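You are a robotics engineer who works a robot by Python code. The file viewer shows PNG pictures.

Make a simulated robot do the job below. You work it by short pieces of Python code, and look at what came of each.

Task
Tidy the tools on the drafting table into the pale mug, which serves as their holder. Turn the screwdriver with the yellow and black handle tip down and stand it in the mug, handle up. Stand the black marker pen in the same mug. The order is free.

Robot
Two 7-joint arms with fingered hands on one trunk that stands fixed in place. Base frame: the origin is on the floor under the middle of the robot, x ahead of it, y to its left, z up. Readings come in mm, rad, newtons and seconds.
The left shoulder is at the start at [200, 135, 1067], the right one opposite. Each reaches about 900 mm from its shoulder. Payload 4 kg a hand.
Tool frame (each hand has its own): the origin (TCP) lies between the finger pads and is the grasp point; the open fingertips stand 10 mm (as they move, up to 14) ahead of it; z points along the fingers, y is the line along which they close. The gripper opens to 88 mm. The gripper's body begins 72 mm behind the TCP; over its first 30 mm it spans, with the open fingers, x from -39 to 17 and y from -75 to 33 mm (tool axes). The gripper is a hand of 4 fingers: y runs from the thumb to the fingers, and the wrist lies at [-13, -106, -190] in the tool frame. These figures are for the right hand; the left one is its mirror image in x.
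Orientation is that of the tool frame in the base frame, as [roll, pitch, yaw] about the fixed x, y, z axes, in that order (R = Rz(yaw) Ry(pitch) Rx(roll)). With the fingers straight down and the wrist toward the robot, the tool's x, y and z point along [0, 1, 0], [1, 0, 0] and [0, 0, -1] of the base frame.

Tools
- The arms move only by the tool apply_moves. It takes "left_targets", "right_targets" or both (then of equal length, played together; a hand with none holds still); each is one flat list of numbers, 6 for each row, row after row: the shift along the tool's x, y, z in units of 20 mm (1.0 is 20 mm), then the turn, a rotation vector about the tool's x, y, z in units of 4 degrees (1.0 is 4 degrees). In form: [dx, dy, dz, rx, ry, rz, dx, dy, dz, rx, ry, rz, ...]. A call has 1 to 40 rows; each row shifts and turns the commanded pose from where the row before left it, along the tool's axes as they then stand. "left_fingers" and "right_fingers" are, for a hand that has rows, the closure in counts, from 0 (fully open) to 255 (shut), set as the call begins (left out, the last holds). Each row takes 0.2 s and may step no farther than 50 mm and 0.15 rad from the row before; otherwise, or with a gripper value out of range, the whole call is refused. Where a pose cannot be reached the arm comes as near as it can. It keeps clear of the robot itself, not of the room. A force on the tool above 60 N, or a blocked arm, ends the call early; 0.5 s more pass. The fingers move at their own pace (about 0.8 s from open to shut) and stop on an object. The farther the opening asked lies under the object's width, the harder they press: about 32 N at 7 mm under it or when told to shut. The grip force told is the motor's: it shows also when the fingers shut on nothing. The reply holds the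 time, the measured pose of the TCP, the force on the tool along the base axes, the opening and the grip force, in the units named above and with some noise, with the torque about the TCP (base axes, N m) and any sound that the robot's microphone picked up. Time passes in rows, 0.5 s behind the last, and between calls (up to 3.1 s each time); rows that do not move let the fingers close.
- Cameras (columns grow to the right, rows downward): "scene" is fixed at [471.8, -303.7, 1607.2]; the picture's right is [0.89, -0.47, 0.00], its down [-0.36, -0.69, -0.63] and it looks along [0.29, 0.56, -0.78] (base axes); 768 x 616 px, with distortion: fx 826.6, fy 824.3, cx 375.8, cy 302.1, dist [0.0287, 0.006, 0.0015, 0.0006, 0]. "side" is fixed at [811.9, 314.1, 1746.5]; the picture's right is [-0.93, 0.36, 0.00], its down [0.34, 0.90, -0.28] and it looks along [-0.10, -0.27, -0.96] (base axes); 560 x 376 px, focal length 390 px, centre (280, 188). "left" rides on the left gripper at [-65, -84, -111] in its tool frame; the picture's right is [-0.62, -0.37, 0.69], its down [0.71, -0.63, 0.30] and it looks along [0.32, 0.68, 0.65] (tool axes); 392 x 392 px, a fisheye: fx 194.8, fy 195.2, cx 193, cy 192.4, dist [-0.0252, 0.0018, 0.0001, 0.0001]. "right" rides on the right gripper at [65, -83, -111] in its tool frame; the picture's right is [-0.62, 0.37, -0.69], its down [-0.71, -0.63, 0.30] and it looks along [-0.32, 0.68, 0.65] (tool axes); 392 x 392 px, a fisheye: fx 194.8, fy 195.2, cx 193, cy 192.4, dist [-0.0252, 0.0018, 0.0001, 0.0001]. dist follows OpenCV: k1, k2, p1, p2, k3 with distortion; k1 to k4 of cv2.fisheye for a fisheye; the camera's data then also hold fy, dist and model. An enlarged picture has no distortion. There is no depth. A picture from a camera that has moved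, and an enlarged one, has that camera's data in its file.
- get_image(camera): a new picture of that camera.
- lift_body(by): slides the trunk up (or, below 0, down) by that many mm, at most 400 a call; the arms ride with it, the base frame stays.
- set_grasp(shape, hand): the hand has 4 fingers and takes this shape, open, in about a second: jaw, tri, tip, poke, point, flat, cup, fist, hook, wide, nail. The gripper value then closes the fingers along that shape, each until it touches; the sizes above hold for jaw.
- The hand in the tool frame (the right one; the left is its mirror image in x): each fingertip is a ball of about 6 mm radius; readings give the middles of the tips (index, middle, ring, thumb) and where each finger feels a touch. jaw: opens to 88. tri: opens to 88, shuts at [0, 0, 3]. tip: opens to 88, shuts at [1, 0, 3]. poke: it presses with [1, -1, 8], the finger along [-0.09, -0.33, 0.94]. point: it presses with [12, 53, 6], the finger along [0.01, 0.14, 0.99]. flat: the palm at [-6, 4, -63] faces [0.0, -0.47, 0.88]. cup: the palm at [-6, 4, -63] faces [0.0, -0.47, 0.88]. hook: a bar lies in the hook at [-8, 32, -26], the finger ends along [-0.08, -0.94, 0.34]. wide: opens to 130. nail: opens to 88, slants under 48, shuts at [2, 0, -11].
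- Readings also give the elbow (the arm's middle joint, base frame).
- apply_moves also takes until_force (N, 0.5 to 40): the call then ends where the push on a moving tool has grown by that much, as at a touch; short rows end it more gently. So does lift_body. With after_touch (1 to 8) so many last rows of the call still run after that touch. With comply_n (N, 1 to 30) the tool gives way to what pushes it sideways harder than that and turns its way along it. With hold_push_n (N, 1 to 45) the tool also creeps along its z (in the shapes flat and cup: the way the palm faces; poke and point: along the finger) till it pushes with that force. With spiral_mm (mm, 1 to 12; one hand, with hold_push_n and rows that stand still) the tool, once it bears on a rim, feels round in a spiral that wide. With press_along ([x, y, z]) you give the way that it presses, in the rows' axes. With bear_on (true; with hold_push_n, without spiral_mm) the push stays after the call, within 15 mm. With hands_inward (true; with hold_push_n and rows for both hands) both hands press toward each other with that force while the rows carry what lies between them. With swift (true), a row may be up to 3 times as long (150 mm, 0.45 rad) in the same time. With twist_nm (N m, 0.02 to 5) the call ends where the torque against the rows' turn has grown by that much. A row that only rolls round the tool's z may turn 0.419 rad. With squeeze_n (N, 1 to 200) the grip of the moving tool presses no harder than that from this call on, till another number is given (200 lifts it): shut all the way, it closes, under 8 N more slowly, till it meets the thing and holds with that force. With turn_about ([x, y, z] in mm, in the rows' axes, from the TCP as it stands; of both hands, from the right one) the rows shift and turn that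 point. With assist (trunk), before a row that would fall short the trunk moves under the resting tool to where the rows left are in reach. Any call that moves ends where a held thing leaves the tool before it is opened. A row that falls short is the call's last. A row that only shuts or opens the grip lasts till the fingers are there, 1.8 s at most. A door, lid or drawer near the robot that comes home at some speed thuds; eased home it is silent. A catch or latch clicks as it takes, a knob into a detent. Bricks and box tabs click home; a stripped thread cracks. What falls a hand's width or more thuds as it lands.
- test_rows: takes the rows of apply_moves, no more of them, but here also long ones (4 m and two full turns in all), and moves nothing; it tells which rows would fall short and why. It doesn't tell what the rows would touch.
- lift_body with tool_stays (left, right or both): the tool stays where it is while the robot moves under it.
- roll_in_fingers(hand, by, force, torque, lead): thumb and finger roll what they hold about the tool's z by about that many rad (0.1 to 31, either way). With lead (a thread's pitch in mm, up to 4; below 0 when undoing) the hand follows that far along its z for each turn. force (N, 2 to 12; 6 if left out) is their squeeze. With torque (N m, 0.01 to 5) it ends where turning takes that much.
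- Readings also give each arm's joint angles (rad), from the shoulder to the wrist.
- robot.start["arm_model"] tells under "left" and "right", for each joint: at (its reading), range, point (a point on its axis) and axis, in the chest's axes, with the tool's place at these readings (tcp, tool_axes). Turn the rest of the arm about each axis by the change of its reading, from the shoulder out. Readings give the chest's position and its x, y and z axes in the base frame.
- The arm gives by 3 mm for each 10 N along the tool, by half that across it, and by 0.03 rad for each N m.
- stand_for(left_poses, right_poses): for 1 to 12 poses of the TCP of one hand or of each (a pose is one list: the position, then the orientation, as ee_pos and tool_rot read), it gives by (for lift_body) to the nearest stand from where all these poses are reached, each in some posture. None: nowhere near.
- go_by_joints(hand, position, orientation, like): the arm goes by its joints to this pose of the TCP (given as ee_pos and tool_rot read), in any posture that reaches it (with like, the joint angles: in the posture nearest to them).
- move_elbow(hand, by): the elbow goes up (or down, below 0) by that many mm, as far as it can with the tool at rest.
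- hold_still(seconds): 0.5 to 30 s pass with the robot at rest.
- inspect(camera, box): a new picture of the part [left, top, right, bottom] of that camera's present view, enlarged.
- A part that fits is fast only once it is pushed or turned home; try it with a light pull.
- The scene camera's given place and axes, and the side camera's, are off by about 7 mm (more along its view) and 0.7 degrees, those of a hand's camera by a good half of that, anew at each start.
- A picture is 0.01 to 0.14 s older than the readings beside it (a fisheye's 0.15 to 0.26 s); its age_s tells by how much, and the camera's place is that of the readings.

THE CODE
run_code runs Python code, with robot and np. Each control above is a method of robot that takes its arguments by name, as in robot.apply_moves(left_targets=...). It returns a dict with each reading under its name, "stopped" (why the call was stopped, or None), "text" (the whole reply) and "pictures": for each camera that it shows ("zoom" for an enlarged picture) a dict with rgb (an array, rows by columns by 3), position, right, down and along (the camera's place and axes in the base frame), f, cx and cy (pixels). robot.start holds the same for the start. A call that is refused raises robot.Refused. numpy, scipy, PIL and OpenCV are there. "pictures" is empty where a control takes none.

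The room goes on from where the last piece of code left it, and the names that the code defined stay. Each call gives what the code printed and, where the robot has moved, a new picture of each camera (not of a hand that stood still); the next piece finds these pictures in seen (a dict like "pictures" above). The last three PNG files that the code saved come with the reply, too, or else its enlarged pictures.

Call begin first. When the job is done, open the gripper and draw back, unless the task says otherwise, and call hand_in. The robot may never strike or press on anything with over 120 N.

Request:
begin()

```text
The code runs in /workdir/runs/start0.
time_s: 0.0
left_ee_pos: [526.2, 358.5, 1038.3]
left_tool_rot: [-3.14, 0.0, 1.57]
left_force: [0.2, 0.5, -0.3]
left_moment: [0.01, 0.02, -0.03]
left_grip_width: 87.4
left_finger_force: 0.0
left_shape: jaw
left_fingertips: [[-5.3, 49.0, 2.2], [9.1, 49.9, 2.8], [22.9, 50.8, -0.8], [-0.4, -50.1, 0.7]]
left_joint angles: [0.677, 0.082, -0.147, 2.251, 0.997, 0.565, -1.621]
left_elbow: [249.7, 181.1, 1422.0]
right_ee_pos: [544.9, -175.1, 1018.2]
right_tool_rot: [-3.14, 0.001, 1.571]
right_force: [0.8, -0.3, 0.2]
right_moment: [0.03, -0.01, -0.05]
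right_grip_width: 87.7
right_finger_force: 0.1
right_shape: jaw
right_fingertips: [[4.3, 48.9, 2.5], [-9.1, 49.4, 2.7], [-22.6, 49.9, 0.4], [0.1, -50.2, 1.0]]
right_joint angles: [-0.227, -0.087, -0.426, 2.515, 0.899, 0.113, -1.075]
right_elbow: [205.3, -150.0, 1426.5]
trunk travel left (down, up): [-522.0, 248.0]
chest position: [200.9, 0.0, 1065.9]
chest axes: [[1.0, 0.0004, -0.0011], [-0.0004, 1.0, -0.0001], [0.0011, 0.0001, 1.0]]
at 0 s; pictures: scene, right, left, side
```

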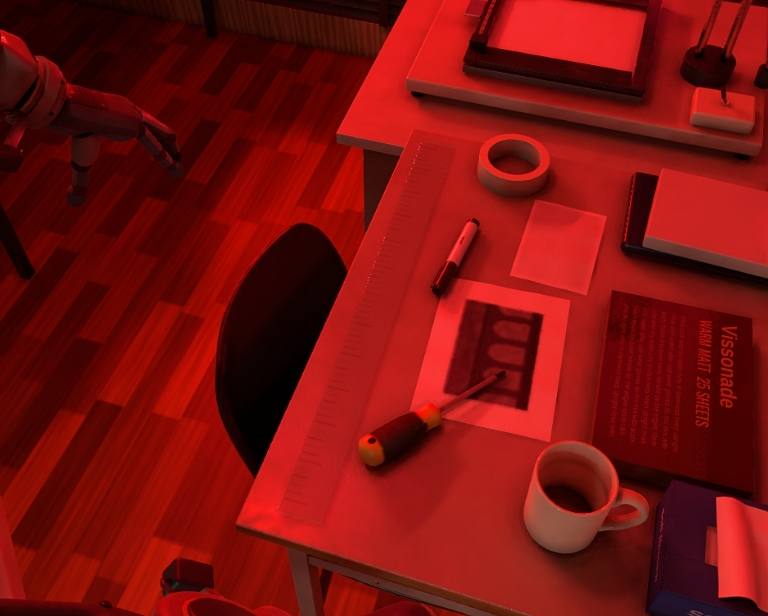

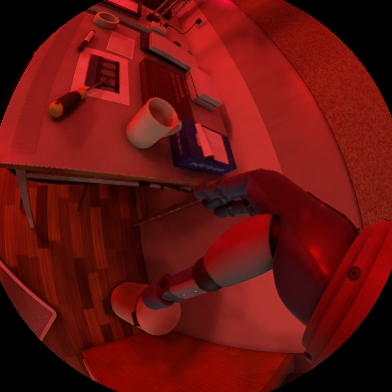

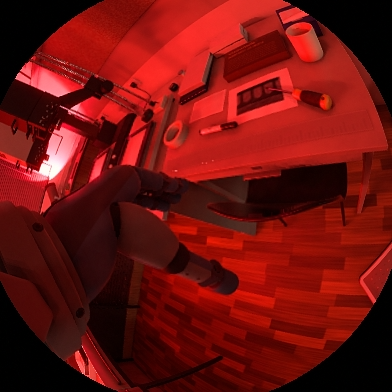

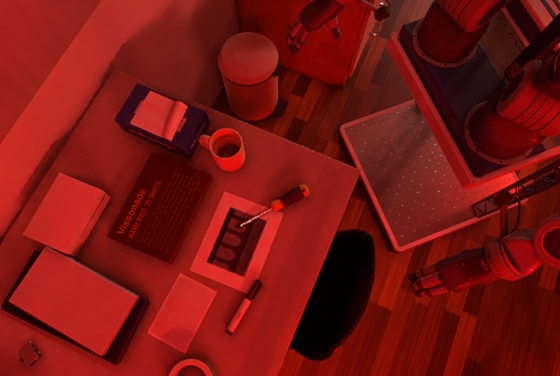

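```python
import json
print(robot.start.keys())
for k,v in robot.start['pictures'].items():
    print(k,{a:(b if a!='rgb' else b.shape) for a,b in v.items()})
print(robot.start['arm_model'])
r=robot.inspect(camera='scene',box=[340,340,540,500])
z1=r['pictures']['zoom']
print({a:(b if a!='rgb' else b.shape) for a,b in z1.items()})
r=robot.inspect(camera='scene',box=[500,420,680,570])
z2=r['pictures']['zoom']
r=robot.inspect(camera='scene',box=[390,200,520,310])
z3=r['pictures']['zoom']
```

```text
dict_keys(['stopped', 'text', 'time_s', 'left_ee_pos', 'left_tool_rot', 'left_force', 'left_moment', 'left_grip_width', 'left_finger_force', 'left_shape', 'left_fingertips', 'left_joint angles', 'left_elbow', 'right_ee_pos', 'right_tool_rot', 'right_force', 'right_moment', 'right_grip_width', 'right_finger_force', 'right_shape', 'right_fingertips', 'right_joint angles', 'right_elbow', 'trunk travel left (down, up)', 'chest position', 'chest axes', 'pictures', 'arm_model'])
scene {'position': array([ 471.8, -303.7, 1607.2]), 'right': array([ 0.8852, -0.4653,  0.    ]), 'down': array([-0.3611, -0.687 , -0.6306]), 'along': array([ 0.2934,  0.5582, -0.7761]), 'f': 826.6, 'cx': 375.8, 'cy': 302.1, 'fy': 824.3, 'dist': array([0.0287, 0.006 , 0.0015, 0.0006, 0.    ]), 'model': 'radial', 'age_s': 0.068, 'rgb': (616, 768, 3)}
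right {'position': array([ 462. , -109.4, 1129.3]), 'right': array([ 0.3708, -0.6177,  0.6935]), 'down': array([-0.6288, -0.7165, -0.302 ]), 'along': array([ 0.6835, -0.3241, -0.6541]), 'f': 194.8, 'cx': 193.0, 'cy': 192.4, 'fy': 195.2, 'dist': array([-0.0252,  0.0018,  0.0001,  0.0001]), 'model': 'fisheye', 'age_s': 0.227, 'rgb': (392, 392, 3)}
left {'position': array([ 446.6,  293.3, 1147.8]), 'right': array([-0.3684, -0.6204, -0.6924]), 'down': array([-0.6313,  0.7136, -0.3034]), 'along': array([ 0.6824,  0.3253, -0.6546]), 'f': 194.8, 'cx': 193.0, 'cy': 192.4, 'fy': 195.2, 'dist': array([-0.0252,  0.0018,  0.0001,  0.0001]), 'model': 'fisheye', 'age_s': 0.165, 'rgb': (392, 392, 3)}
side {'position': array([ 811.9,  314.1, 1746.5]), 'right': array([-0.9341,  0.3571,  0.    ]), 'down': array([ 0.3424,  0.8956, -0.2841]), 'along': array([-0.1015, -0.2654, -0.9588]), 'f': 389.8, 'cx': 280.0, 'cy': 188.0, 'age_s': 0.05, 'rgb': (376, 560, 3)}
{'left': {'at': [0.67754, 0.0829, -0.14591, 2.25095, 0.99728, 0.56618, -1.62159], 'range': [[-2.16421, 2.16421], [-1.46608, 2.05949], [-2.56563, 2.56563], [0.03491, 2.56563], [-2.86234, 2.86234], [-2.00713, 2.00713], [-3.00197, 3.00197]], 'point': [[-1.0, 134.9, -149.5], [-1.2, 134.9, 0.5], [5.7, 140.5, 108.3], [46.7, 180.6, 356.7], [114.1, 253.9, 313.0], [219.8, 370.4, 163.0], [262.0, 370.5, 107.2]], 'axis': [[-0.0011, -0.0001, 1.0], [-0.6269, 0.7791, -0.0006], [-0.0634, -0.0517, -0.9966], [-0.7331, 0.68, 0.0113], [-0.4866, -0.5361, 0.6898], [-0.7969, -0.0511, -0.6019], [-0.6027, -0.0004, 0.798]], 'slides': [False, False, False, False, False, False, False], 'tcp': [326.0, 357.9, -26.6], 'tool_axes': [[-0.0005, 1.0, 0.0001], [1.0, 0.0005, 0.0011], [0.0011, 0.0001, -1.0]]}, 'right': {'at': [-0.22759, -0.08657, -0.42603, 2.51519, 0.89937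, 0.11397, -1.076], 'range': [[-2.16421, 2.16421], [-1.46608, 2.05949], [-2.56563, 2.56563], [0.03491, 2.56563], [-2.86234, 2.86234], [-2.00713, 2.00713], [-3.00197, 3.00197]], 'point': [[-1.0, -135.1, -149.5], [-1.2, -135.1, 0.5], [-10.4, -137.3, 108.2], [4.2, -149.5, 362.5], [97.3, -166.1, 308.7], [236.8, -187.9, 143.5], [279.0, -187.9, 87.6]], 'axis': [[0.0011, 0.0001, -1.0], [-0.2256, 0.9742, -0.0001], [-0.0853, -0.0196, 0.9962], [0.1957, 0.98, 0.0361], [0.6419, -0.1002, -0.7603], [0.7022, 0.4751, 0.5302], [0.6027, -0.0002, -0.798]], 'slides': [False, False, False, False, False, False, False], 'tcp': [342.9, -175.3, -46.2], 'tool_axes': [[-0.0001, 1.0, -0.0003], [1.0, 0.0001, 0.0011], [0.0011, -0.0003, -1.0]]}}
{'position': array([ 471.8, -303.7, 1607.2]), 'right': array([ 0.8852, -0.4653,  0.    ]), 'down': array([-0.3611, -0.687 , -0.6306]), 'along': array([ 0.2934,  0.5582, -0.7761]), 'f': 3174.9, 'cx': 137.9, 'cy': -145.8, 'age_s': 0.068, 'rgb': (614, 768, 3)}
at 0 s; pictures: 002_zoom.png, 003_zoom.png, 004_zoom.png
```

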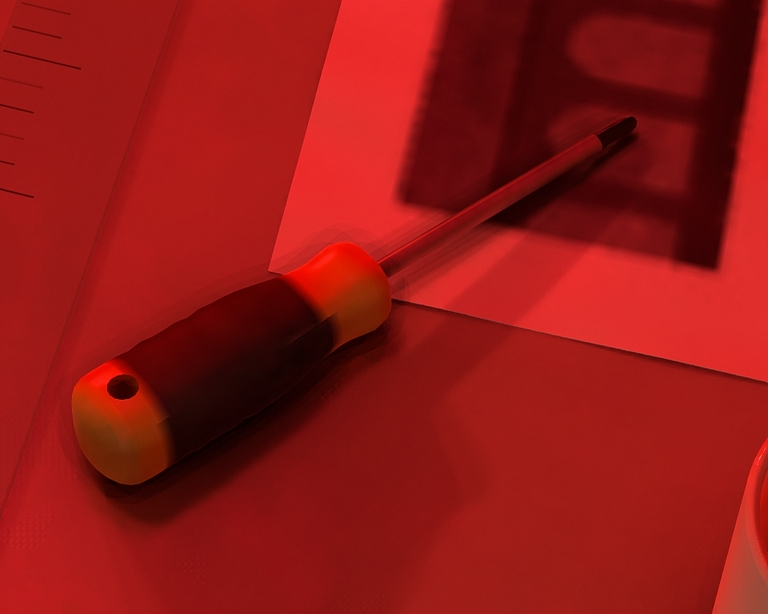

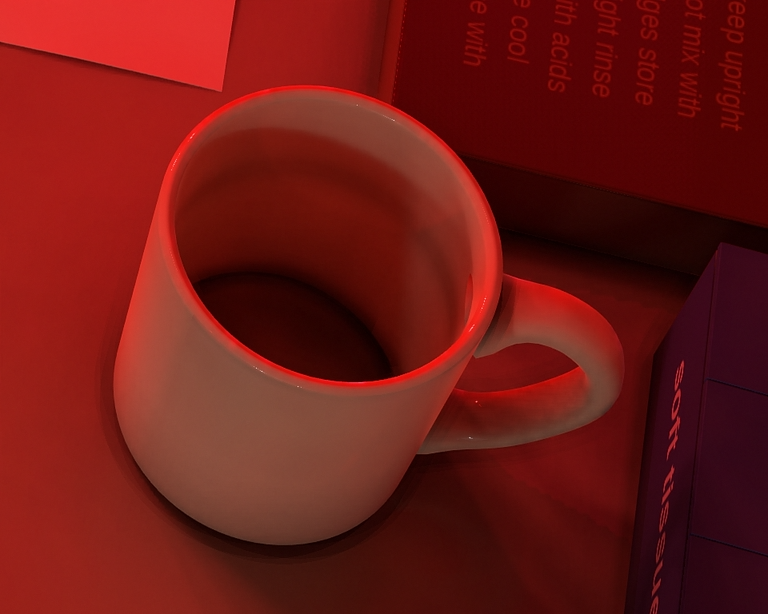

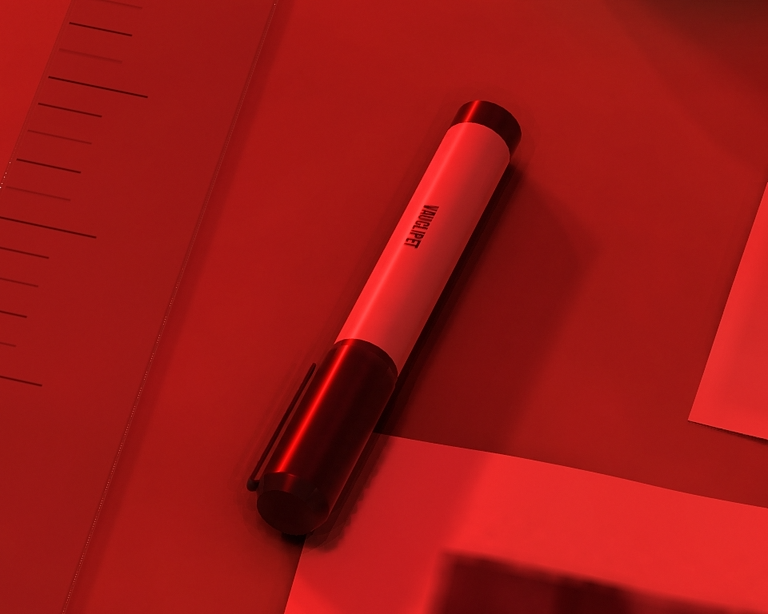

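```python
r=robot.inspect(camera='side',box=[225,165,325,245])
s1=r['pictures']['zoom']
r=robot.inspect(camera='side',box=[185,115,265,185])
s2=r['pictures']['zoom']
r=robot.inspect(camera='side',box=[205,270,285,345])
s3=r['pictures']['zoom']
for s in (s1,s2,s3,z2,z3): print({a:(b if a!='rgb' else b.shape) for a,b in s.items()})
```

```text
{'position': array([ 811.9,  314.1, 1746.5]), 'right': array([-0.9341,  0.3571,  0.    ]), 'down': array([ 0.3424,  0.8956, -0.2841]), 'along': array([-0.1015, -0.2654, -0.9588]), 'f': 1832.2, 'cx': 303.5, 'cy': 108.1, 'age_s': 0.05, 'rgb': (376, 560, 3)}
{'position': array([ 811.9,  314.1, 1746.5]), 'right': array([-0.9341,  0.3571,  0.    ]), 'down': array([ 0.3424,  0.8956, -0.2841]), 'along': array([-0.1015, -0.2654, -0.9588]), 'f': 2094.0, 'cx': 575.4, 'cy': 392.1, 'age_s': 0.05, 'rgb': (376, 560, 3)}
{'position': array([ 811.9,  314.1, 1746.5]), 'right': array([-0.9341,  0.3571,  0.    ]), 'down': array([ 0.3424,  0.8956, -0.2841]), 'along': array([-0.1015, -0.2654, -0.9588]), 'f': 1954.4, 'cx': 455.5, 'cy': -411.1, 'age_s': 0.05, 'rgb': (376, 560, 3)}
{'position': array([ 471.8, -303.7, 1607.2]), 'right': array([ 0.8852, -0.4653,  0.    ]), 'down': array([-0.3611, -0.687 , -0.6306]), 'along': array([ 0.2934,  0.5582, -0.7761]), 'f': 3389.7, 'cx': -489.6, 'cy': -481.5, 'age_s': 0.068, 'rgb': (614, 768, 3)}
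{'position': array([ 471.8, -303.7, 1607.2]), 'right': array([ 0.8852, -0.4653,  0.    ]), 'down': array([-0.3611, -0.687 , -0.6306]), 'along': array([ 0.2934,  0.5582, -0.7761]), 'f': 4602.4, 'cx': -56.7, 'cy': 570.1, 'age_s': 0.068, 'rgb': (614, 768, 3)}
at 0 s; pictures: 005_zoom.png, 006_zoom.png, 007_zoom.png
```

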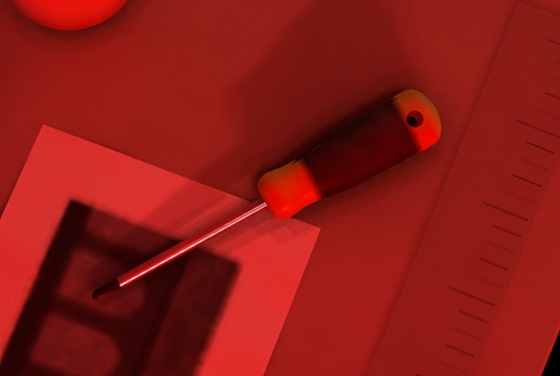

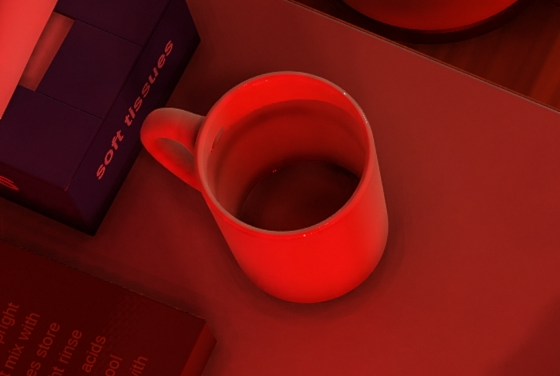

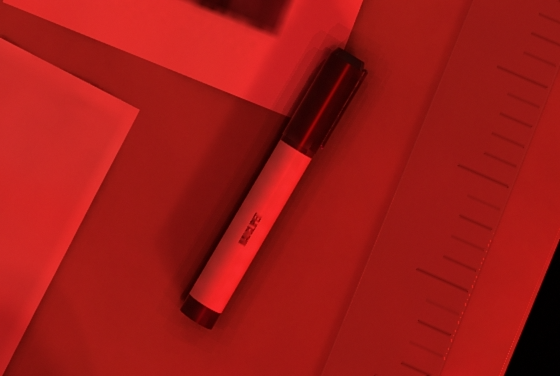

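```python
import cv2
from scipy.spatial.transform import Rotation as Rot
np.set_printoptions(precision=2,suppress=True)
def ray(p,u,v):
    fx=p['f'];fy=p.get('fy',fx)
    K=np.array([[fx,0,p['cx']],[0,fy,p['cy']],[0,0,1.]])
    pt=np.array([[[u,v]]],float)
    m=p.get('model')
    if m=='fisheye':
        x=(u-p['cx'])/fx;y=(v-p['cy'])/fy
        td=np.hypot(x,y);k=p['dist'];t=td
        for i in range(20):
            t=td/(1+k[0]*t**2+k[1]*t**4+k[2]*t**6+k[3]*t**8)
        d=np.array([x/td*np.sin(t),y/td*np.sin(t),np.cos(t)]) if td>1e-9 else np.array([0,0,1.])
    elif m=='radial':
        x,y=cv2.undistortPoints(pt,K,np.array(p['dist']))[0,0]; d=np.array([x,y,1.])
    else:
        d=np.array([(u-p['cx'])/fx,(v-p['cy'])/fy,1.])
    w=d[0]*np.array(p['right'])+d[1]*np.array(p['down'])+d[2]*np.array(p['along'])
    return np.array(p['position'],float),w/np.linalg.norm(w)
def proj(p,X):
    X=np.array(X,float)-p['position']
    c=np.array([X@p['right'],X@p['down'],X@p['along']])
    fx=p['f'];fy=p.get('fy',fx);m=p.get('model')
    if m=='fisheye':
        r=np.hypot(c[0],c[1]);t=np.arctan2(r,c[2]);k=p['dist']
        td=t*(1+k[0]*t**2+k[1]*t**4+k[2]*t**6+k[3]*t**8)
        return np.array([p['cx']+fx*td*c[0]/r,p['cy']+fy*td*c[1]/r])
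    x,y=c[0]/c[2],c[1]/c[2]
    if m=='radial':
        k1,k2,p1,p2,k3=p['dist'];r2=x*x+y*y;f=1+k1*r2+k2*r2*r2+k3*r2**3
        x,y=x*f+2*p1*x*y+p2*(r2+2*x*x),y*f+p1*(r2+2*y*y)+2*p2*x*y
    return np.array([p['cx']+fx*x,p['cy']+fy*y])
def tri(*obs):
    A=np.zeros((3,3));b=np.zeros(3);rs=[]
    for p,u,v in obs:
        o,d=ray(p,u,v);M=np.eye(3)-np.outer(d,d);A+=M;b+=M@o;rs.append((o,M))
    X=np.linalg.solve(A,b)
    return X,[round(float(np.linalg.norm(M@(X-o))),1) for o,M in rs]
def onz(p,u,v,z):
    o,d=ray(p,u,v);return o+d*(z-o[2])/d[2]
P0=robot.start['pictures']
print('tip',tri((z1,636,122),(s1,93,296)))
print('hole',tri((z1,122,386),(s1,415,119)))
print('paper corner',tri((z1,268,271),(s1,320,229)))
print('paper corner2',tri((z2,222,91),(s1,43,124)))
print('photo corner',tri((z1,717,270),(s1,71,199)))
print('shaft root',tri((z1,383,269),(s1,267,204)))
print('mug rim c',tri((z2,331,237),(s2,285,154)))
print('marker cap end',tri((z3,290,505),(s3,348,55)))
print('marker butt',tri((z3,490,125),(s3,198,318)))
print('env corner',tri((z3,689,421),(s3,139,109)))
print('table corner',tri((P0['scene'],237,524),(P0['side'],359,170)))
```

```text
tip (array([854.14, 108.58, 810.42]), [4.1, 4.1])
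hole (array([667.59,  86.79, 838.23]), [4.0, 4.0])
paper corner (array([731.42, 116.79, 806.48]), [4.0, 4.0])
paper corner2 (array([848.28,  10.45, 806.12]), [3.4, 3.4])
photo corner (array([847.92,  54.98, 807.47]), [3.8, 3.8])
shaft root (array([755.18,  96.11, 819.33]), [6.0, 6.0])
mug rim c (array([804.47, -68.92, 899.2 ]), [3.1, 3.1])
marker cap end (array([844.17, 247.22, 816.88]), [4.3, 4.3])
marker butt (array([947.5 , 330.23, 813.98]), [5.6, 5.6])
env corner (array([943.99, 234.48, 804.69]), [4.4, 4.4])
table corner (array([510.21,  80.18, 807.58]), [2.9, 2.9])
at 0 s; pictures: none, as the robot has not moved
```

```python
from scipy.spatial.transform import Slerp
S={'last':robot.start}
def Rm(rpy): return Rot.from_euler('xyz',rpy).as_matrix()
def rpy(R): return Rot.from_matrix(R).as_euler('xyz').tolist()
def pose(h,r=None):
    r=r or S['last']; return np.array(r[h+'_ee_pos'],float),Rm(r[h+'_tool_rot'])
def mkrows(p0,R0,p1,R1,step=25,rot=0.09,ease=True,n=None):
    p0=np.array(p0,float);p1=np.array(p1,float)
    rv=Rot.from_matrix(R0.T@R1).as_rotvec()
    if n is None:
        n=max(np.linalg.norm(p1-p0)/step,np.linalg.norm(rv)/rot)
        n=int(np.ceil(n*(1.3 if ease else 1)));n=max(n,1)
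    t=np.arange(n+1)/n
    if ease and n>=4: t=0.5*t+0.5*(3*t**2-2*t**3)
    rows=[];pp,Rp=p0,R0
    for s in t[1:]:
        p=p0+(p1-p0)*s;R=R0@Rot.from_rotvec(rv*s).as_matrix()
        rows.append(np.r_[Rp.T@(p-pp)/20,Rot.from_matrix(Rp.T@R).as_rotvec()/np.radians(4)])
        pp,Rp=p,R
    return np.array(rows)
def show(r,h):
    print(f"t={r['time_s']} stopped={r['stopped']} pos={np.array(r[h+'_ee_pos'])} rot={r[h+'_tool_rot']} F={r[h+'_force']} M={r[h+'_moment']} w={r[h+'_grip_width']} ff={r[h+'_finger_force']}")
def do(h,rows,fingers=None,verbose=False,**kw):
    a={h+'_targets':[float(x) for x in np.array(rows).ravel()]}
    if fingers is not None: a[h+'_fingers']=int(fingers)
    r=robot.apply_moves(**a,**kw);S['last']=r
    if verbose: print(r['text'])
    else: show(r,h)
    return r
def goto(h,p1,R1=None,fingers=None,step=25,rot=0.09,ease=True,verbose=False,**kw):
    p0,R0=pose(h)
    if R1 is None:R1=R0
    rows=mkrows(p0,R0,p1,R1,step,rot,ease)
    for i in range(0,len(rows),40):
        r=do(h,rows[i:i+40],fingers,verbose,**kw)
        if r['stopped']:break
    return r
def test(h,way):
    p0,R0=pose(h);rows=[]
    for p1,R1 in way:
        rows+=list(mkrows(p0,R0,p1,R1,step=80,rot=0.3,ease=False));p0,R0=np.array(p1,float),R1
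    print(len(rows),'rows')
    r=robot.test_rows(**{h+'_targets':[float(x) for x in np.array(rows).ravel()]})
    print(r['text']);return r
def frame(x,z):
    x=np.array(x,float);z=np.array(z,float);z/=np.linalg.norm(z);x=x-z*(x@z);x/=np.linalg.norm(x)
    return np.c_[x,np.cross(z,x),z]
def hd(a): a=np.radians(a);return np.array([np.cos(a),np.sin(a),0])
UP=np.array([0,0,1.])
RgL=frame(hd(38.8),-UP)
for a in (-30,-50,-70):
    RpL=frame(-UP,hd(a)*np.cos(.26)-UP*np.sin(.26))
    test('left',[((860,260,950),RgL),((860,260,816),RgL),((860,260,1000),RgL),((820,100,1060),RpL),((804,-69,1060),RpL),((804,-69,935),RpL)])
RgR=frame(-hd(7.3),-UP)
for a in (10,35,60,90):
    RpR=frame(UP,hd(a))
    test('right',[((705,90,1000),RgR),((705,90,820),RgR),((705,90,1050),RgR),((760,0,1100),RpR),((804,-69,1100),RpR),((804,-69,960),RpR)])
```

```text
23 rows
every row is in reach
left fingertips at the last pose, as now bent (base frame): [[833.0, -28.0, 941.0], [831.0, -26.0, 927.0], [826.0, -23.0, 914.0], [782.0, -113.0, 936.0]]
22 rows
every row is in reach
left fingertips at the last pose, as now bent (base frame): [[845.0, -40.0, 941.0], [844.0, -37.0, 927.0], [840.0, -33.0, 914.0], [768.0, -102.0, 936.0]]
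21 rows
every row is in reach
left fingertips at the last pose, as now bent (base frame): [[853.0, -55.0, 940.0], [853.0, -52.0, 927.0], [850.0, -46.0, 914.0], [759.0, -87.0, 936.0]]
27 rows
every row is in reach
right fingertips at the last pose, as now bent (base frame): [[814.0, -117.0, 967.0], [815.0, -118.0, 953.0], [812.0, -118.0, 939.0], [796.0, -20.0, 962.0]]
26 rows
every row is in reach
right fingertips at the last pose, as now bent (base frame): [[833.0, -108.0, 967.0], [834.0, -108.0, 953.0], [832.0, -110.0, 939.0], [775.0, -28.0, 962.0]]
25 rows
every row is in reach
right fingertips at the last pose, as now bent (base frame): [[847.0, -92.0, 967.0], [848.0, -92.0, 953.0], [847.0, -94.0, 939.0], [761.0, -43.0, 962.0]]
24 rows
every row is in reach
right fingertips at the last pose, as now bent (base frame): [[852.0, -67.0, 967.0], [853.0, -66.0, 953.0], [853.0, -69.0, 939.0], [753.0, -68.0, 962.0]]
at 0 s; pictures: scene, side
```

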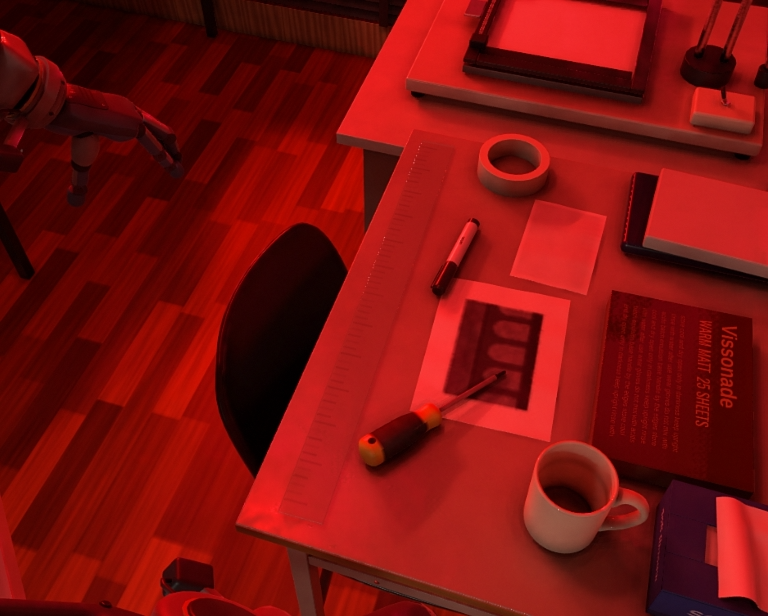

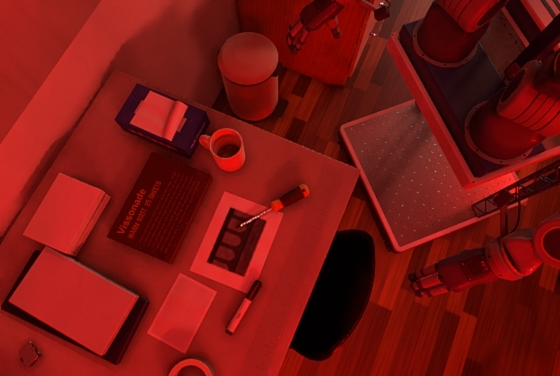

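```python
def zoom(cam,box):
    return robot.inspect(camera=cam,box=[int(round(b)) for b in box])['pictures']['zoom']
def zat(cam,X,half,pic=None):
    p=pic or robot.get_image(camera=cam)['pictures'][cam]
    u,v=proj(p,X);H,W=p['rgb'].shape[:2]
    return zoom(cam,[max(0,u-half),max(0,v-half),min(W,u+half),min(H,v+half)])
a1=zoom('right',[40,45,135,125]);a2=zoom('right',[115,85,190,160]);a3=zoom('left',[195,75,295,150])
for s in (a1,a2,a3): print({a:(b if a!='rgb' else b.shape) for a,b in s.items()})
```

```text
{'position': array([ 462. , -109.4, 1129.3]), 'right': array([ 0.37, -0.62,  0.69]), 'down': array([-0.63, -0.72, -0.3 ]), 'along': array([ 0.68, -0.32, -0.65]), 'f': 215.1, 'cx': 461.1, 'cy': 461.1, 'age_s': 0.227, 'rgb': (392, 392, 3)}
{'position': array([ 462. , -109.4, 1129.3]), 'right': array([ 0.37, -0.62,  0.69]), 'down': array([-0.63, -0.72, -0.3 ]), 'along': array([ 0.68, -0.32, -0.65]), 'f': 788.3, 'cx': 392.6, 'cy': 523.9, 'age_s': 0.227, 'rgb': (392, 392, 3)}
{'position': array([ 446.6,  293.3, 1147.8]), 'right': array([-0.37, -0.62, -0.69]), 'down': array([-0.63,  0.71, -0.3 ]), 'along': array([ 0.68,  0.33, -0.65]), 'f': 577.4, 'cx': -6.4, 'cy': 488.3, 'age_s': 0.165, 'rgb': (392, 392, 3)}
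at 0 s; pictures: 016_zoom.png, 017_zoom.png, 018_zoom.png
```

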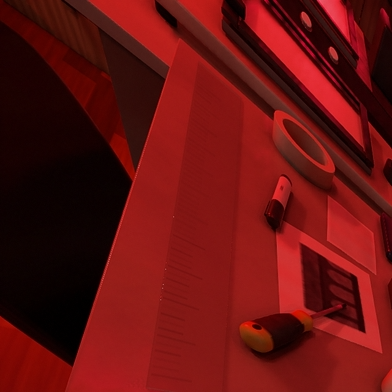

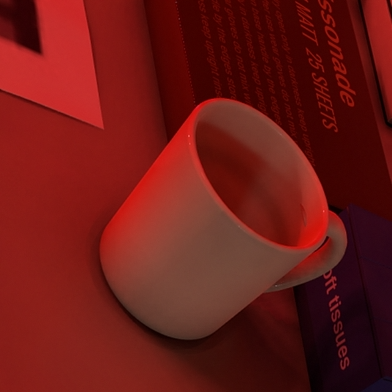

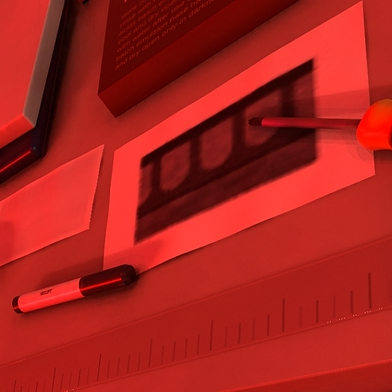

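```python
print('paper corner2',tri((z2,222,91),(s1,43,124),(a2,104,128),(a3,362.5,1)), tri((a2,104,128),(a3,362.5,1)))
print('paper corner',tri((z1,268,271),(s1,320,229),(a3,375,175)))
print('env corner',tri((z3,689,421),(s3,139,109),(a3,104,144)))
print('tip',tri((z1,636,122),(s1,93,296),(a3,249,122)))
print('mug',tri((z2,331,237),(s2,285,154),(a2,258,175)))
r=goto('left',(700,330,1038),frame(hd(60),-UP))
r=goto('left',(860,260,930),RgL)
print(r['text'])
```

```text
paper corner2 (array([850.51,  10.48, 796.32]), [5.2, 4.9, 6.3, 4.9]) (array([856.6 ,   9.41, 789.84]), [4.6, 4.6])
paper corner (array([732.03, 118.56, 802.41]), [4.5, 4.5, 2.5])
env corner (array([929.53, 211.55, 846.48]), [6.9, 29.1, 25.6])
tip (array([855.63, 110.92, 806.19]), [4.6, 4.9, 3.5])
mug (array([804.82, -70.45, 890.46]), [6.4, 3.0, 4.3])
t=3.1 stopped=None pos=[ 699.9  330.  1038.7] rot=[-3.141, -0.003, 1.053] F=[0.5, 0.4, 1.1] M=[-0.02, 0.0, 0.01] w=87.4 ff=0.0
t=5.7 stopped=None pos=[859.4 257.6 930.4] rot=[-3.141, 0.003, 0.672] F=[1.0, 0.5, 0.7] M=[-0.02, 0.0, -0.04] w=87.4 ff=0.1
time_s: 5.7
left_ee_pos: [859.4, 257.6, 930.4]
left_tool_rot: [-3.141, 0.003, 0.672]
left_force: [1.0, 0.5, 0.7]
left_moment: [-0.02, 0.0, -0.04]
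left_grip_width: 87.4
left_finger_force: 0.1
left_shape: jaw
left_fingertips: [[-5.3, 49.0, 2.2], [9.1, 49.9, 2.8], [22.9, 50.8, -0.8], [-0.4, -50.1, 0.7]]
left_joint angles: [0.361, 1.054, 0.049, 0.92, 0.667, 1.045, -1.548]
left_elbow: [508.5, 251.2, 1214.7]
right_ee_pos: [544.7, -175.4, 1018.3]
right_tool_rot: [-3.14, 0.001, 1.571]
right_force: [0.4, 0.0, -0.1]
right_moment: [-0.04, -0.01, 0.02]
right_grip_width: 87.7
right_finger_force: 0.0
right_shape: jaw
right_fingertips: [[4.3, 48.9, 2.5], [-9.1, 49.4, 2.7], [-22.6, 49.9, 0.4], [0.1, -50.2, 1.0]]
right_joint angles: [-0.22, -0.089, -0.419, 2.517, 0.887, 0.115, -1.065]
right_elbow: [205.4, -147.8, 1429.2]
left joints allow a turn about the tool's z of: [0.349, -2.793]
trunk travel left (down, up): [-522.0, 248.0]
chest position: [201.4, 0.0, 1065.8]
chest axes: [[1.0, 0.0001, -0.0016], [-0.0001, 1.0, -0.0002], [0.0016, 0.0002, 1.0]]
at 6 s; pictures: scene, left, side
```

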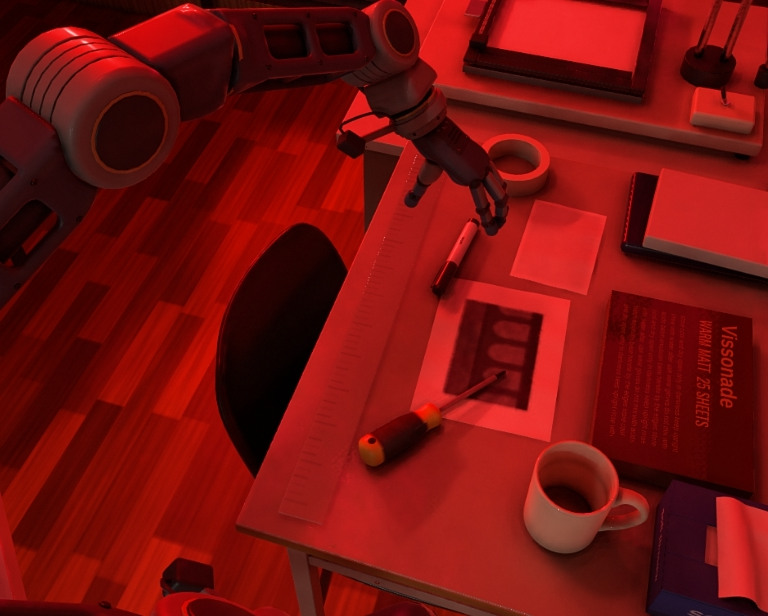

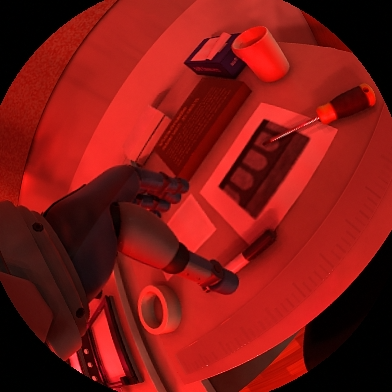

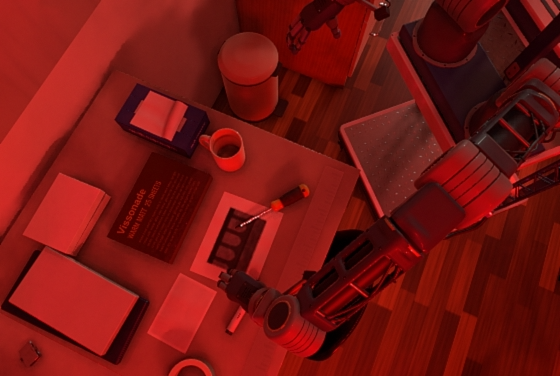

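```python
b1=zoom('left',[195,215,290,305]);b2=zoom('left',[245,75,385,160]);b3=zoom('left',[222,18,298,90])
for s in (b1,b2,b3): print({a:(b if a!='rgb' else b.shape) for a,b in s.items()})
```

```text
{'position': array([ 758.7,  282.4, 1041.1]), 'right': array([-0.72, -0.1 , -0.69]), 'down': array([ 0.17,  0.94, -0.31]), 'along': array([ 0.68, -0.33, -0.65]), 'f': 624.9, 'cx': -6.5, 'cy': -71.4, 'age_s': 0.18, 'rgb': (392, 392, 3)}
{'position': array([ 758.7,  282.4, 1041.1]), 'right': array([-0.72, -0.1 , -0.69]), 'down': array([ 0.17,  0.94, -0.31]), 'along': array([ 0.68, -0.33, -0.65]), 'f': 198.8, 'cx': -34.4, 'cy': 426.0, 'age_s': 0.18, 'rgb': (392, 392, 3)}
{'position': array([ 758.7,  282.4, 1041.1]), 'right': array([-0.72, -0.1 , -0.69]), 'down': array([ 0.17,  0.94, -0.31]), 'along': array([ 0.68, -0.33, -0.65]), 'f': 399.5, 'cx': -26.7, 'cy': 627.2, 'age_s': 0.18, 'rgb': (392, 392, 3)}
at 6 s; pictures: 022_zoom.png, 023_zoom.png, 024_zoom.png
```

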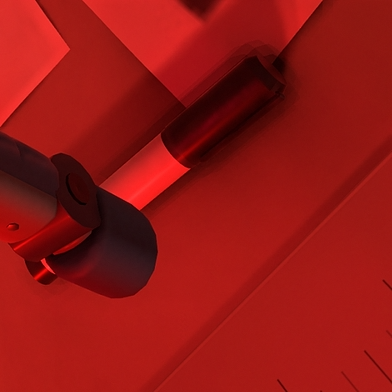

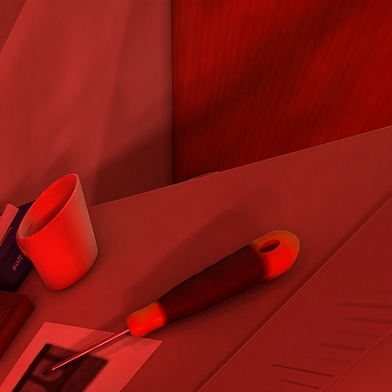

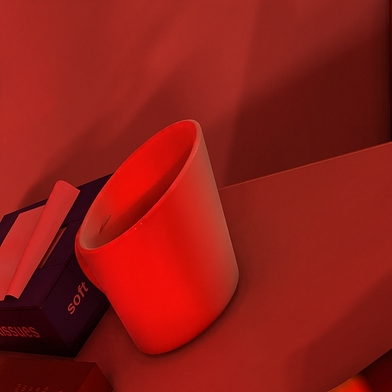

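```python
print('env corner',tri((z3,689,421),(s3,139,109),(b1,70,50)))
print('paper corner',tri((z1,268,271),(s1,320,229),(a3,375,175),(b2,162.5,341.5)))
print('paper corner2',tri((z2,222,91),(s1,43,124),(a2,104,128),(a3,362.5,1),(b2,45,322)))
for zt in (796,800,804,808):
    print(zt,'env',onz(z3,689,421,zt),onz(s3,139,109,zt),onz(b1,70,50,zt))
    print('   cap end',onz(z3,290,507,zt+9),onz(s3,349,52,zt+9),onz(b1,273,71,zt+9),onz(a3,136,273,zt+9))
    print('   butt',onz(z3,492,124,zt+9),onz(s3,196,320,zt+9),onz(b1,36,273,zt+9),onz(a3,14,305,zt+9))
r=do('left',np.zeros((3,6)),fingers=110,verbose=True)
```

```text
env corner (array([943.69, 234.11, 804.72]), [4.5, 4.4, 0.8])
paper corner (array([734.06, 118.22, 801.02]), [2.7, 6.6, 2.2, 4.4])
paper corner2 (array([851.51,  10.37, 796.6 ]), [4.3, 5.8, 7.0, 4.1, 3.6])
796 env [953.28 238.48 796.  ] [941.36 236.09 796.  ] [949.86 231.8  796.  ]
   cap end [853.36 252.98 805.  ] [839.92 247.45 805.  ] [849.15 244.65 805.  ] [844.61 248.16 805.  ]
   butt [958.67 335.07 805.  ] [945.04 333.73 805.  ] [954.45 329.86 805.  ] [958.26 338.5  805.  ]
800 env [950.91 235.81 800.  ] [940.82 236.42 800.  ] [946.74 232.62 800.  ]
   cap end [851.46 250.2  809.  ] [839.8  247.73 809.  ] [847.62 245.29 809.  ] [839.97 248.68 809.  ]
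   butt [956.24 331.88 809.  ] [944.47 333.65 809.  ] [951.14 329.05 809.  ] [952.29 337.98 809.  ]
804 env [948.53 233.13 804.  ] [940.27 236.75 804.  ] [943.62 233.45 804.  ]
   cap end [849.55 247.43 813.  ] [839.68 248.01 813.  ] [846.08 245.93 813.  ] [835.32 249.21 813.  ]
   butt [953.82 328.7  813.  ] [943.91 333.57 813.  ] [947.82 328.25 813.  ] [946.32 337.45 813.  ]
808 env [946.16 230.46 808.  ] [939.73 237.08 808.  ] [940.5  234.27 808.  ]
   cap end [847.65 244.65 817.  ] [839.56 248.3  817.  ] [844.55 246.57 817.  ] [830.68 249.74 817.  ]
   butt [951.39 325.51 817.  ] [943.34 333.48 817.  ] [944.5  327.44 817.  ] [940.35 336.92 817.  ]
time_s: 7.0
left_ee_pos: [859.2, 257.4, 930.6]
left_tool_rot: [3.141, 0.004, 0.674]
left_force: [-0.7, 0.2, 1.1]
left_mean force: [0.03, -0.16, -0.18]
left_moment: [0.03, -0.02, -0.02]
left_grip_width: 49.4
left_finger_force: 0.0
left_shape: jaw
left_fingertips: [[-4.6, 30.3, 4.1], [9.5, 31.1, 3.2], [23.0, 32.2, 0.8], [0.2, -31.0, 3.3]]
left_joint angles: [0.361, 1.052, 0.051, 0.923, 0.668, 1.042, -1.55]
left_elbow: [509.0, 251.7, 1212.3]
right_ee_pos: [544.7, -175.4, 1018.3]
right_tool_rot: [-3.14, 0.001, 1.571]
right_force: [0.4, -0.5, -0.1]
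right_mean force: [-0.16, 0.04, 0.08]
right_moment: [0.01, 0.02, 0.01]
right_grip_width: 87.7
right_finger_force: 0.1
right_shape: jaw
right_fingertips: [[4.3, 48.9, 2.5], [-9.1, 49.4, 2.7], [-22.6, 49.9, 0.4], [0.1, -50.2, 1.0]]
right_joint angles: [-0.22, -0.089, -0.419, 2.517, 0.887, 0.115, -1.065]
right_elbow: [205.4, -147.8, 1429.2]
left joints allow a turn about the tool's z of: [0.349, -2.793]
trunk travel left (down, up): [-522.0, 248.0]
chest position: [201.3, 0.0, 1065.8]
chest axes: [[1.0, 0.0, -0.0015], [0.0, 1.0, -0.0002], [0.0015, 0.0002, 1.0]]
at 7 s; pictures: scene, left, side
```

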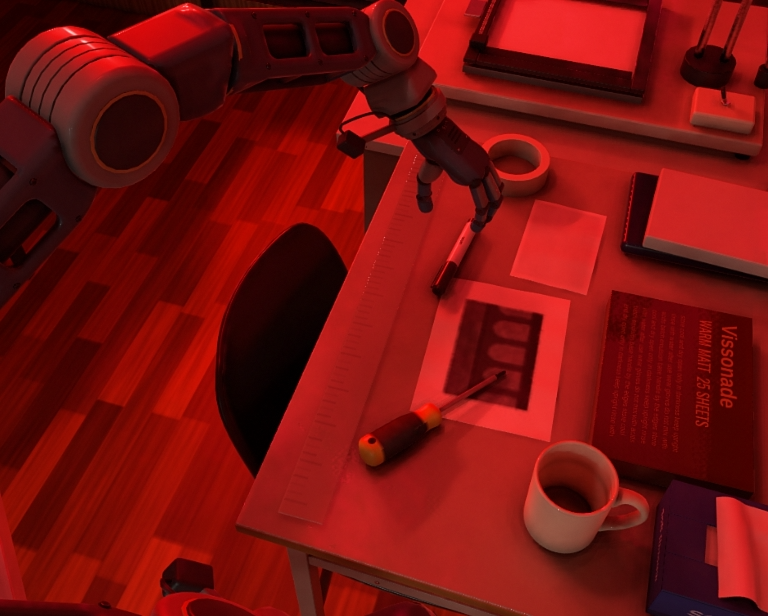

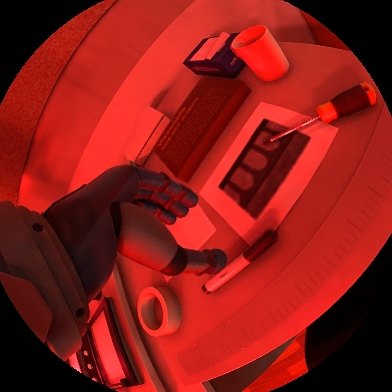

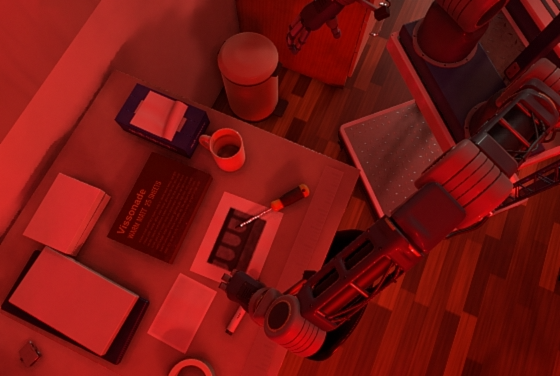

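```python
RgL=frame(hd(39),-UP)
r=goto('left',(900,290,855),RgL)
c1=zat('left',(895,285,815),55)
```

```text
t=8.5 stopped=None pos=[897.9 286.5 861.5] rot=[3.141, -0.001, 0.679] F=[-0.5, -0.5, -0.6] M=[-0.02, 0.03, 0.04] w=50.0 ff=0.0
at 9 s; pictures: scene, left, side, 029_zoom.png
```

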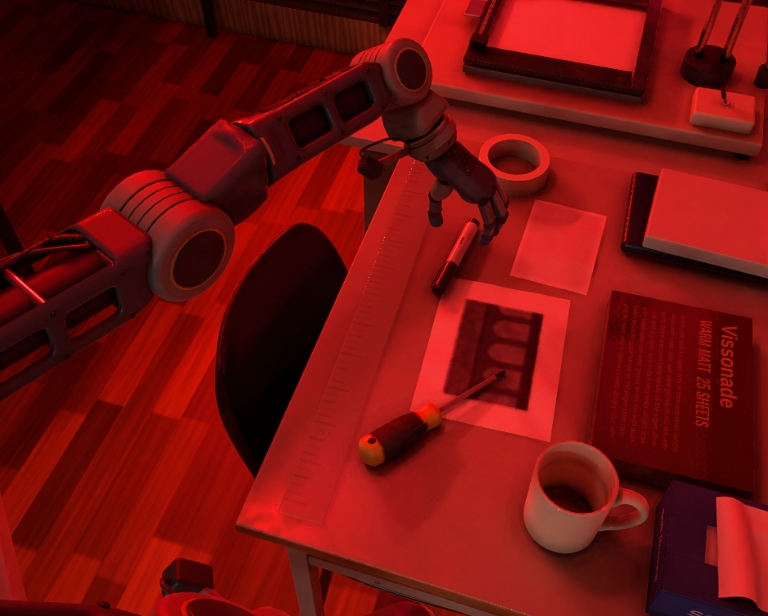

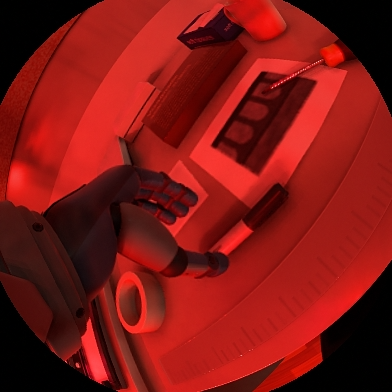

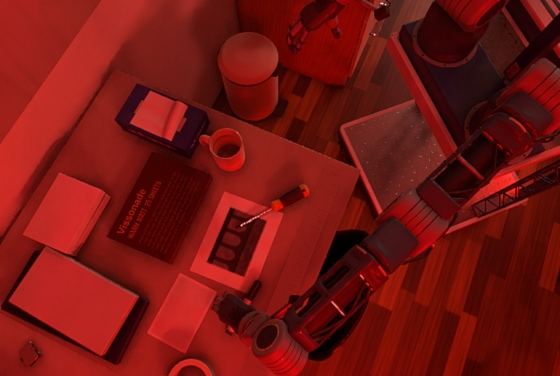

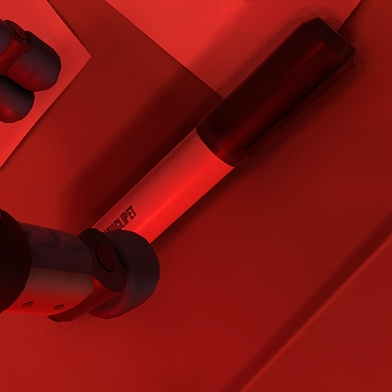

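```python
print(r['text'])
r=robot.hold_still(seconds=1);S['last']=r
print(r['text'])
```

```text
time_s: 8.5
left_ee_pos: [897.9, 286.5, 861.5]
left_tool_rot: [3.141, -0.001, 0.679]
left_force: [-0.5, -0.5, -0.6]
left_moment: [-0.02, 0.03, 0.04]
left_grip_width: 50.0
left_finger_force: 0.0
left_shape: jaw
left_fingertips: [[-4.9, 30.3, 4.0], [9.5, 31.1, 3.2], [23.0, 32.2, 0.8], [0.1, -32.3, 3.3]]
left_joint angles: [0.365, 1.529, 0.014, 0.133, 0.623, 1.306, -1.372]
left_elbow: [539.3, 262.3, 1043.5]
left hand out of reach, approached as far as the arm can: row 5 (row 5: the arm is stretched; short by 8.0 mm and 0.0 rad)
right_ee_pos: [544.6, -175.4, 1018.4]
right_tool_rot: [-3.14, 0.001, 1.571]
right_force: [0.3, -0.5, 0.8]
right_moment: [-0.01, 0.0, 0.01]
right_grip_width: 87.7
right_finger_force: 0.0
right_shape: jaw
right_fingertips: [[4.3, 48.9, 2.5], [-9.1, 49.4, 2.7], [-22.6, 49.9, 0.4], [0.1, -50.2, 1.0]]
right_joint angles: [-0.218, -0.089, -0.417, 2.517, 0.883, 0.115, -1.061]
right_elbow: [205.4, -147.8, 1429.2]
left joints allow a turn about the tool's z of: [0.0, 0.0]
trunk travel left (down, up): [-522.0, 248.0]
chest position: [201.4, 0.0, 1065.7]
chest axes: [[1.0, 0.0, -0.0016], [0.0, 1.0, -0.0002], [0.0016, 0.0002, 1.0]]
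time_s: 9.5
left_ee_pos: [898.0, 286.5, 861.5]
left_tool_rot: [3.14, -0.001, 0.679]
left_force: [-0.1, 0.3, 1.6]
left_mean force: [0.0, -0.22, 0.07]
left_moment: [-0.01, 0.0, 0.02]
left_grip_width: 50.0
left_finger_force: 0.0
left_shape: jaw
left_fingertips: [[-4.9, 30.3, 4.0], [9.5, 31.1, 3.2], [23.0, 32.2, 0.8], [0.1, -32.3, 3.3]]
left_joint angles: [0.365, 1.529, 0.014, 0.136, 0.623, 1.304, -1.374]
left_elbow: [539.3, 262.3, 1043.5]
right_ee_pos: [544.6, -175.4, 1018.3]
right_tool_rot: [-3.14, 0.001, 1.571]
right_force: [-0.5, 0.8, -0.2]
right_mean force: [-0.14, 0.13, -0.06]
right_moment: [-0.01, 0.01, -0.01]
right_grip_width: 87.7
right_finger_force: 0.0
right_shape: jaw
right_fingertips: [[4.3, 48.9, 2.5], [-9.1, 49.4, 2.7], [-22.6, 49.9, 0.4], [0.1, -50.2, 1.0]]
right_joint angles: [-0.218, -0.089, -0.417, 2.517, 0.883, 0.115, -1.061]
right_elbow: [205.4, -147.8, 1429.2]
trunk travel left (down, up): [-522.0, 248.0]
chest position: [201.4, 0.0, 1065.7]
chest axes: [[1.0, 0.0, -0.0016], [0.0, 1.0, -0.0002], [0.0016, 0.0002, 1.0]]
at 10 s; pictures: scene, side
```

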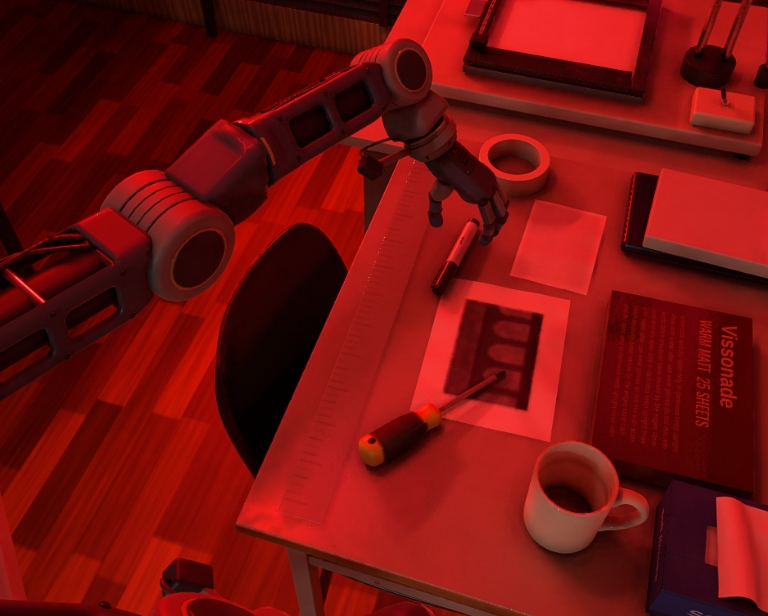

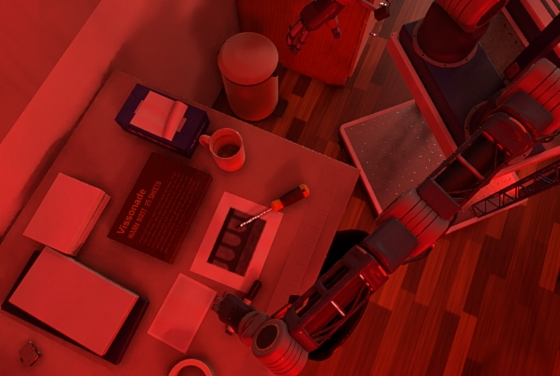

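```python
def show(r,h):
    print(f"t={r['time_s']} stopped={r['stopped']} pos={np.array(r[h+'_ee_pos'])} rot={r[h+'_tool_rot']} F={r[h+'_force']} M={r[h+'_moment']} w={r[h+'_grip_width']} ff={r[h+'_finger_force']} q={r[h+'_joint angles']}")
    skip=('time_s','left_ee','left_tool','left_force','left_moment','left_grip','left_finger_f','left_shape','left_fingertips','left_joint','left_elbow','right_ee','right_tool','right_force','right_moment','right_grip','right_finger_f','right_shape','right_fingertips','right_joint','right_elbow','trunk','chest','left joints allow','right joints allow')
    for l in r['text'].split('\n'):
        if not l.startswith(skip): print('   |',l)
r=goto('left',(862,260,865),RgL,step=12)
c2=zat('left',(870,265,815),50)
print({a:(b if a!='rgb' else b.shape) for a,b in c1.items()})
print({a:(b if a!='rgb' else b.shape) for a,b in c2.items()})
```

```text
t=11.1 stopped=None pos=[861.7 262.4 865. ] rot=[3.14, -0.001, 0.679] F=[-0.4, 0.5, -0.6] M=[0.0, -0.03, 0.01] w=50.0 ff=0.1 q=[0.382, 1.152, 0.086, 0.934, 0.675, 0.946, -1.623]
{'position': array([795. , 312. , 969.9]), 'right': array([-0.71, -0.1 , -0.69]), 'down': array([ 0.16,  0.94, -0.3 ]), 'along': array([ 0.68, -0.33, -0.65]), 'f': 576.3, 'cx': 45.4, 'cy': 46.9, 'age_s': 0.184, 'rgb': (392, 392, 3)}
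{'position': array([757.4, 285.8, 973.7]), 'right': array([-0.71, -0.1 , -0.69]), 'down': array([ 0.16,  0.94, -0.3 ]), 'along': array([ 0.68, -0.33, -0.65]), 'f': 644.9, 'cx': 67.2, 'cy': 8.4, 'age_s': 0.164, 'rgb': (392, 392, 3)}
at 11 s; pictures: scene, left, side, 035_zoom.png
```

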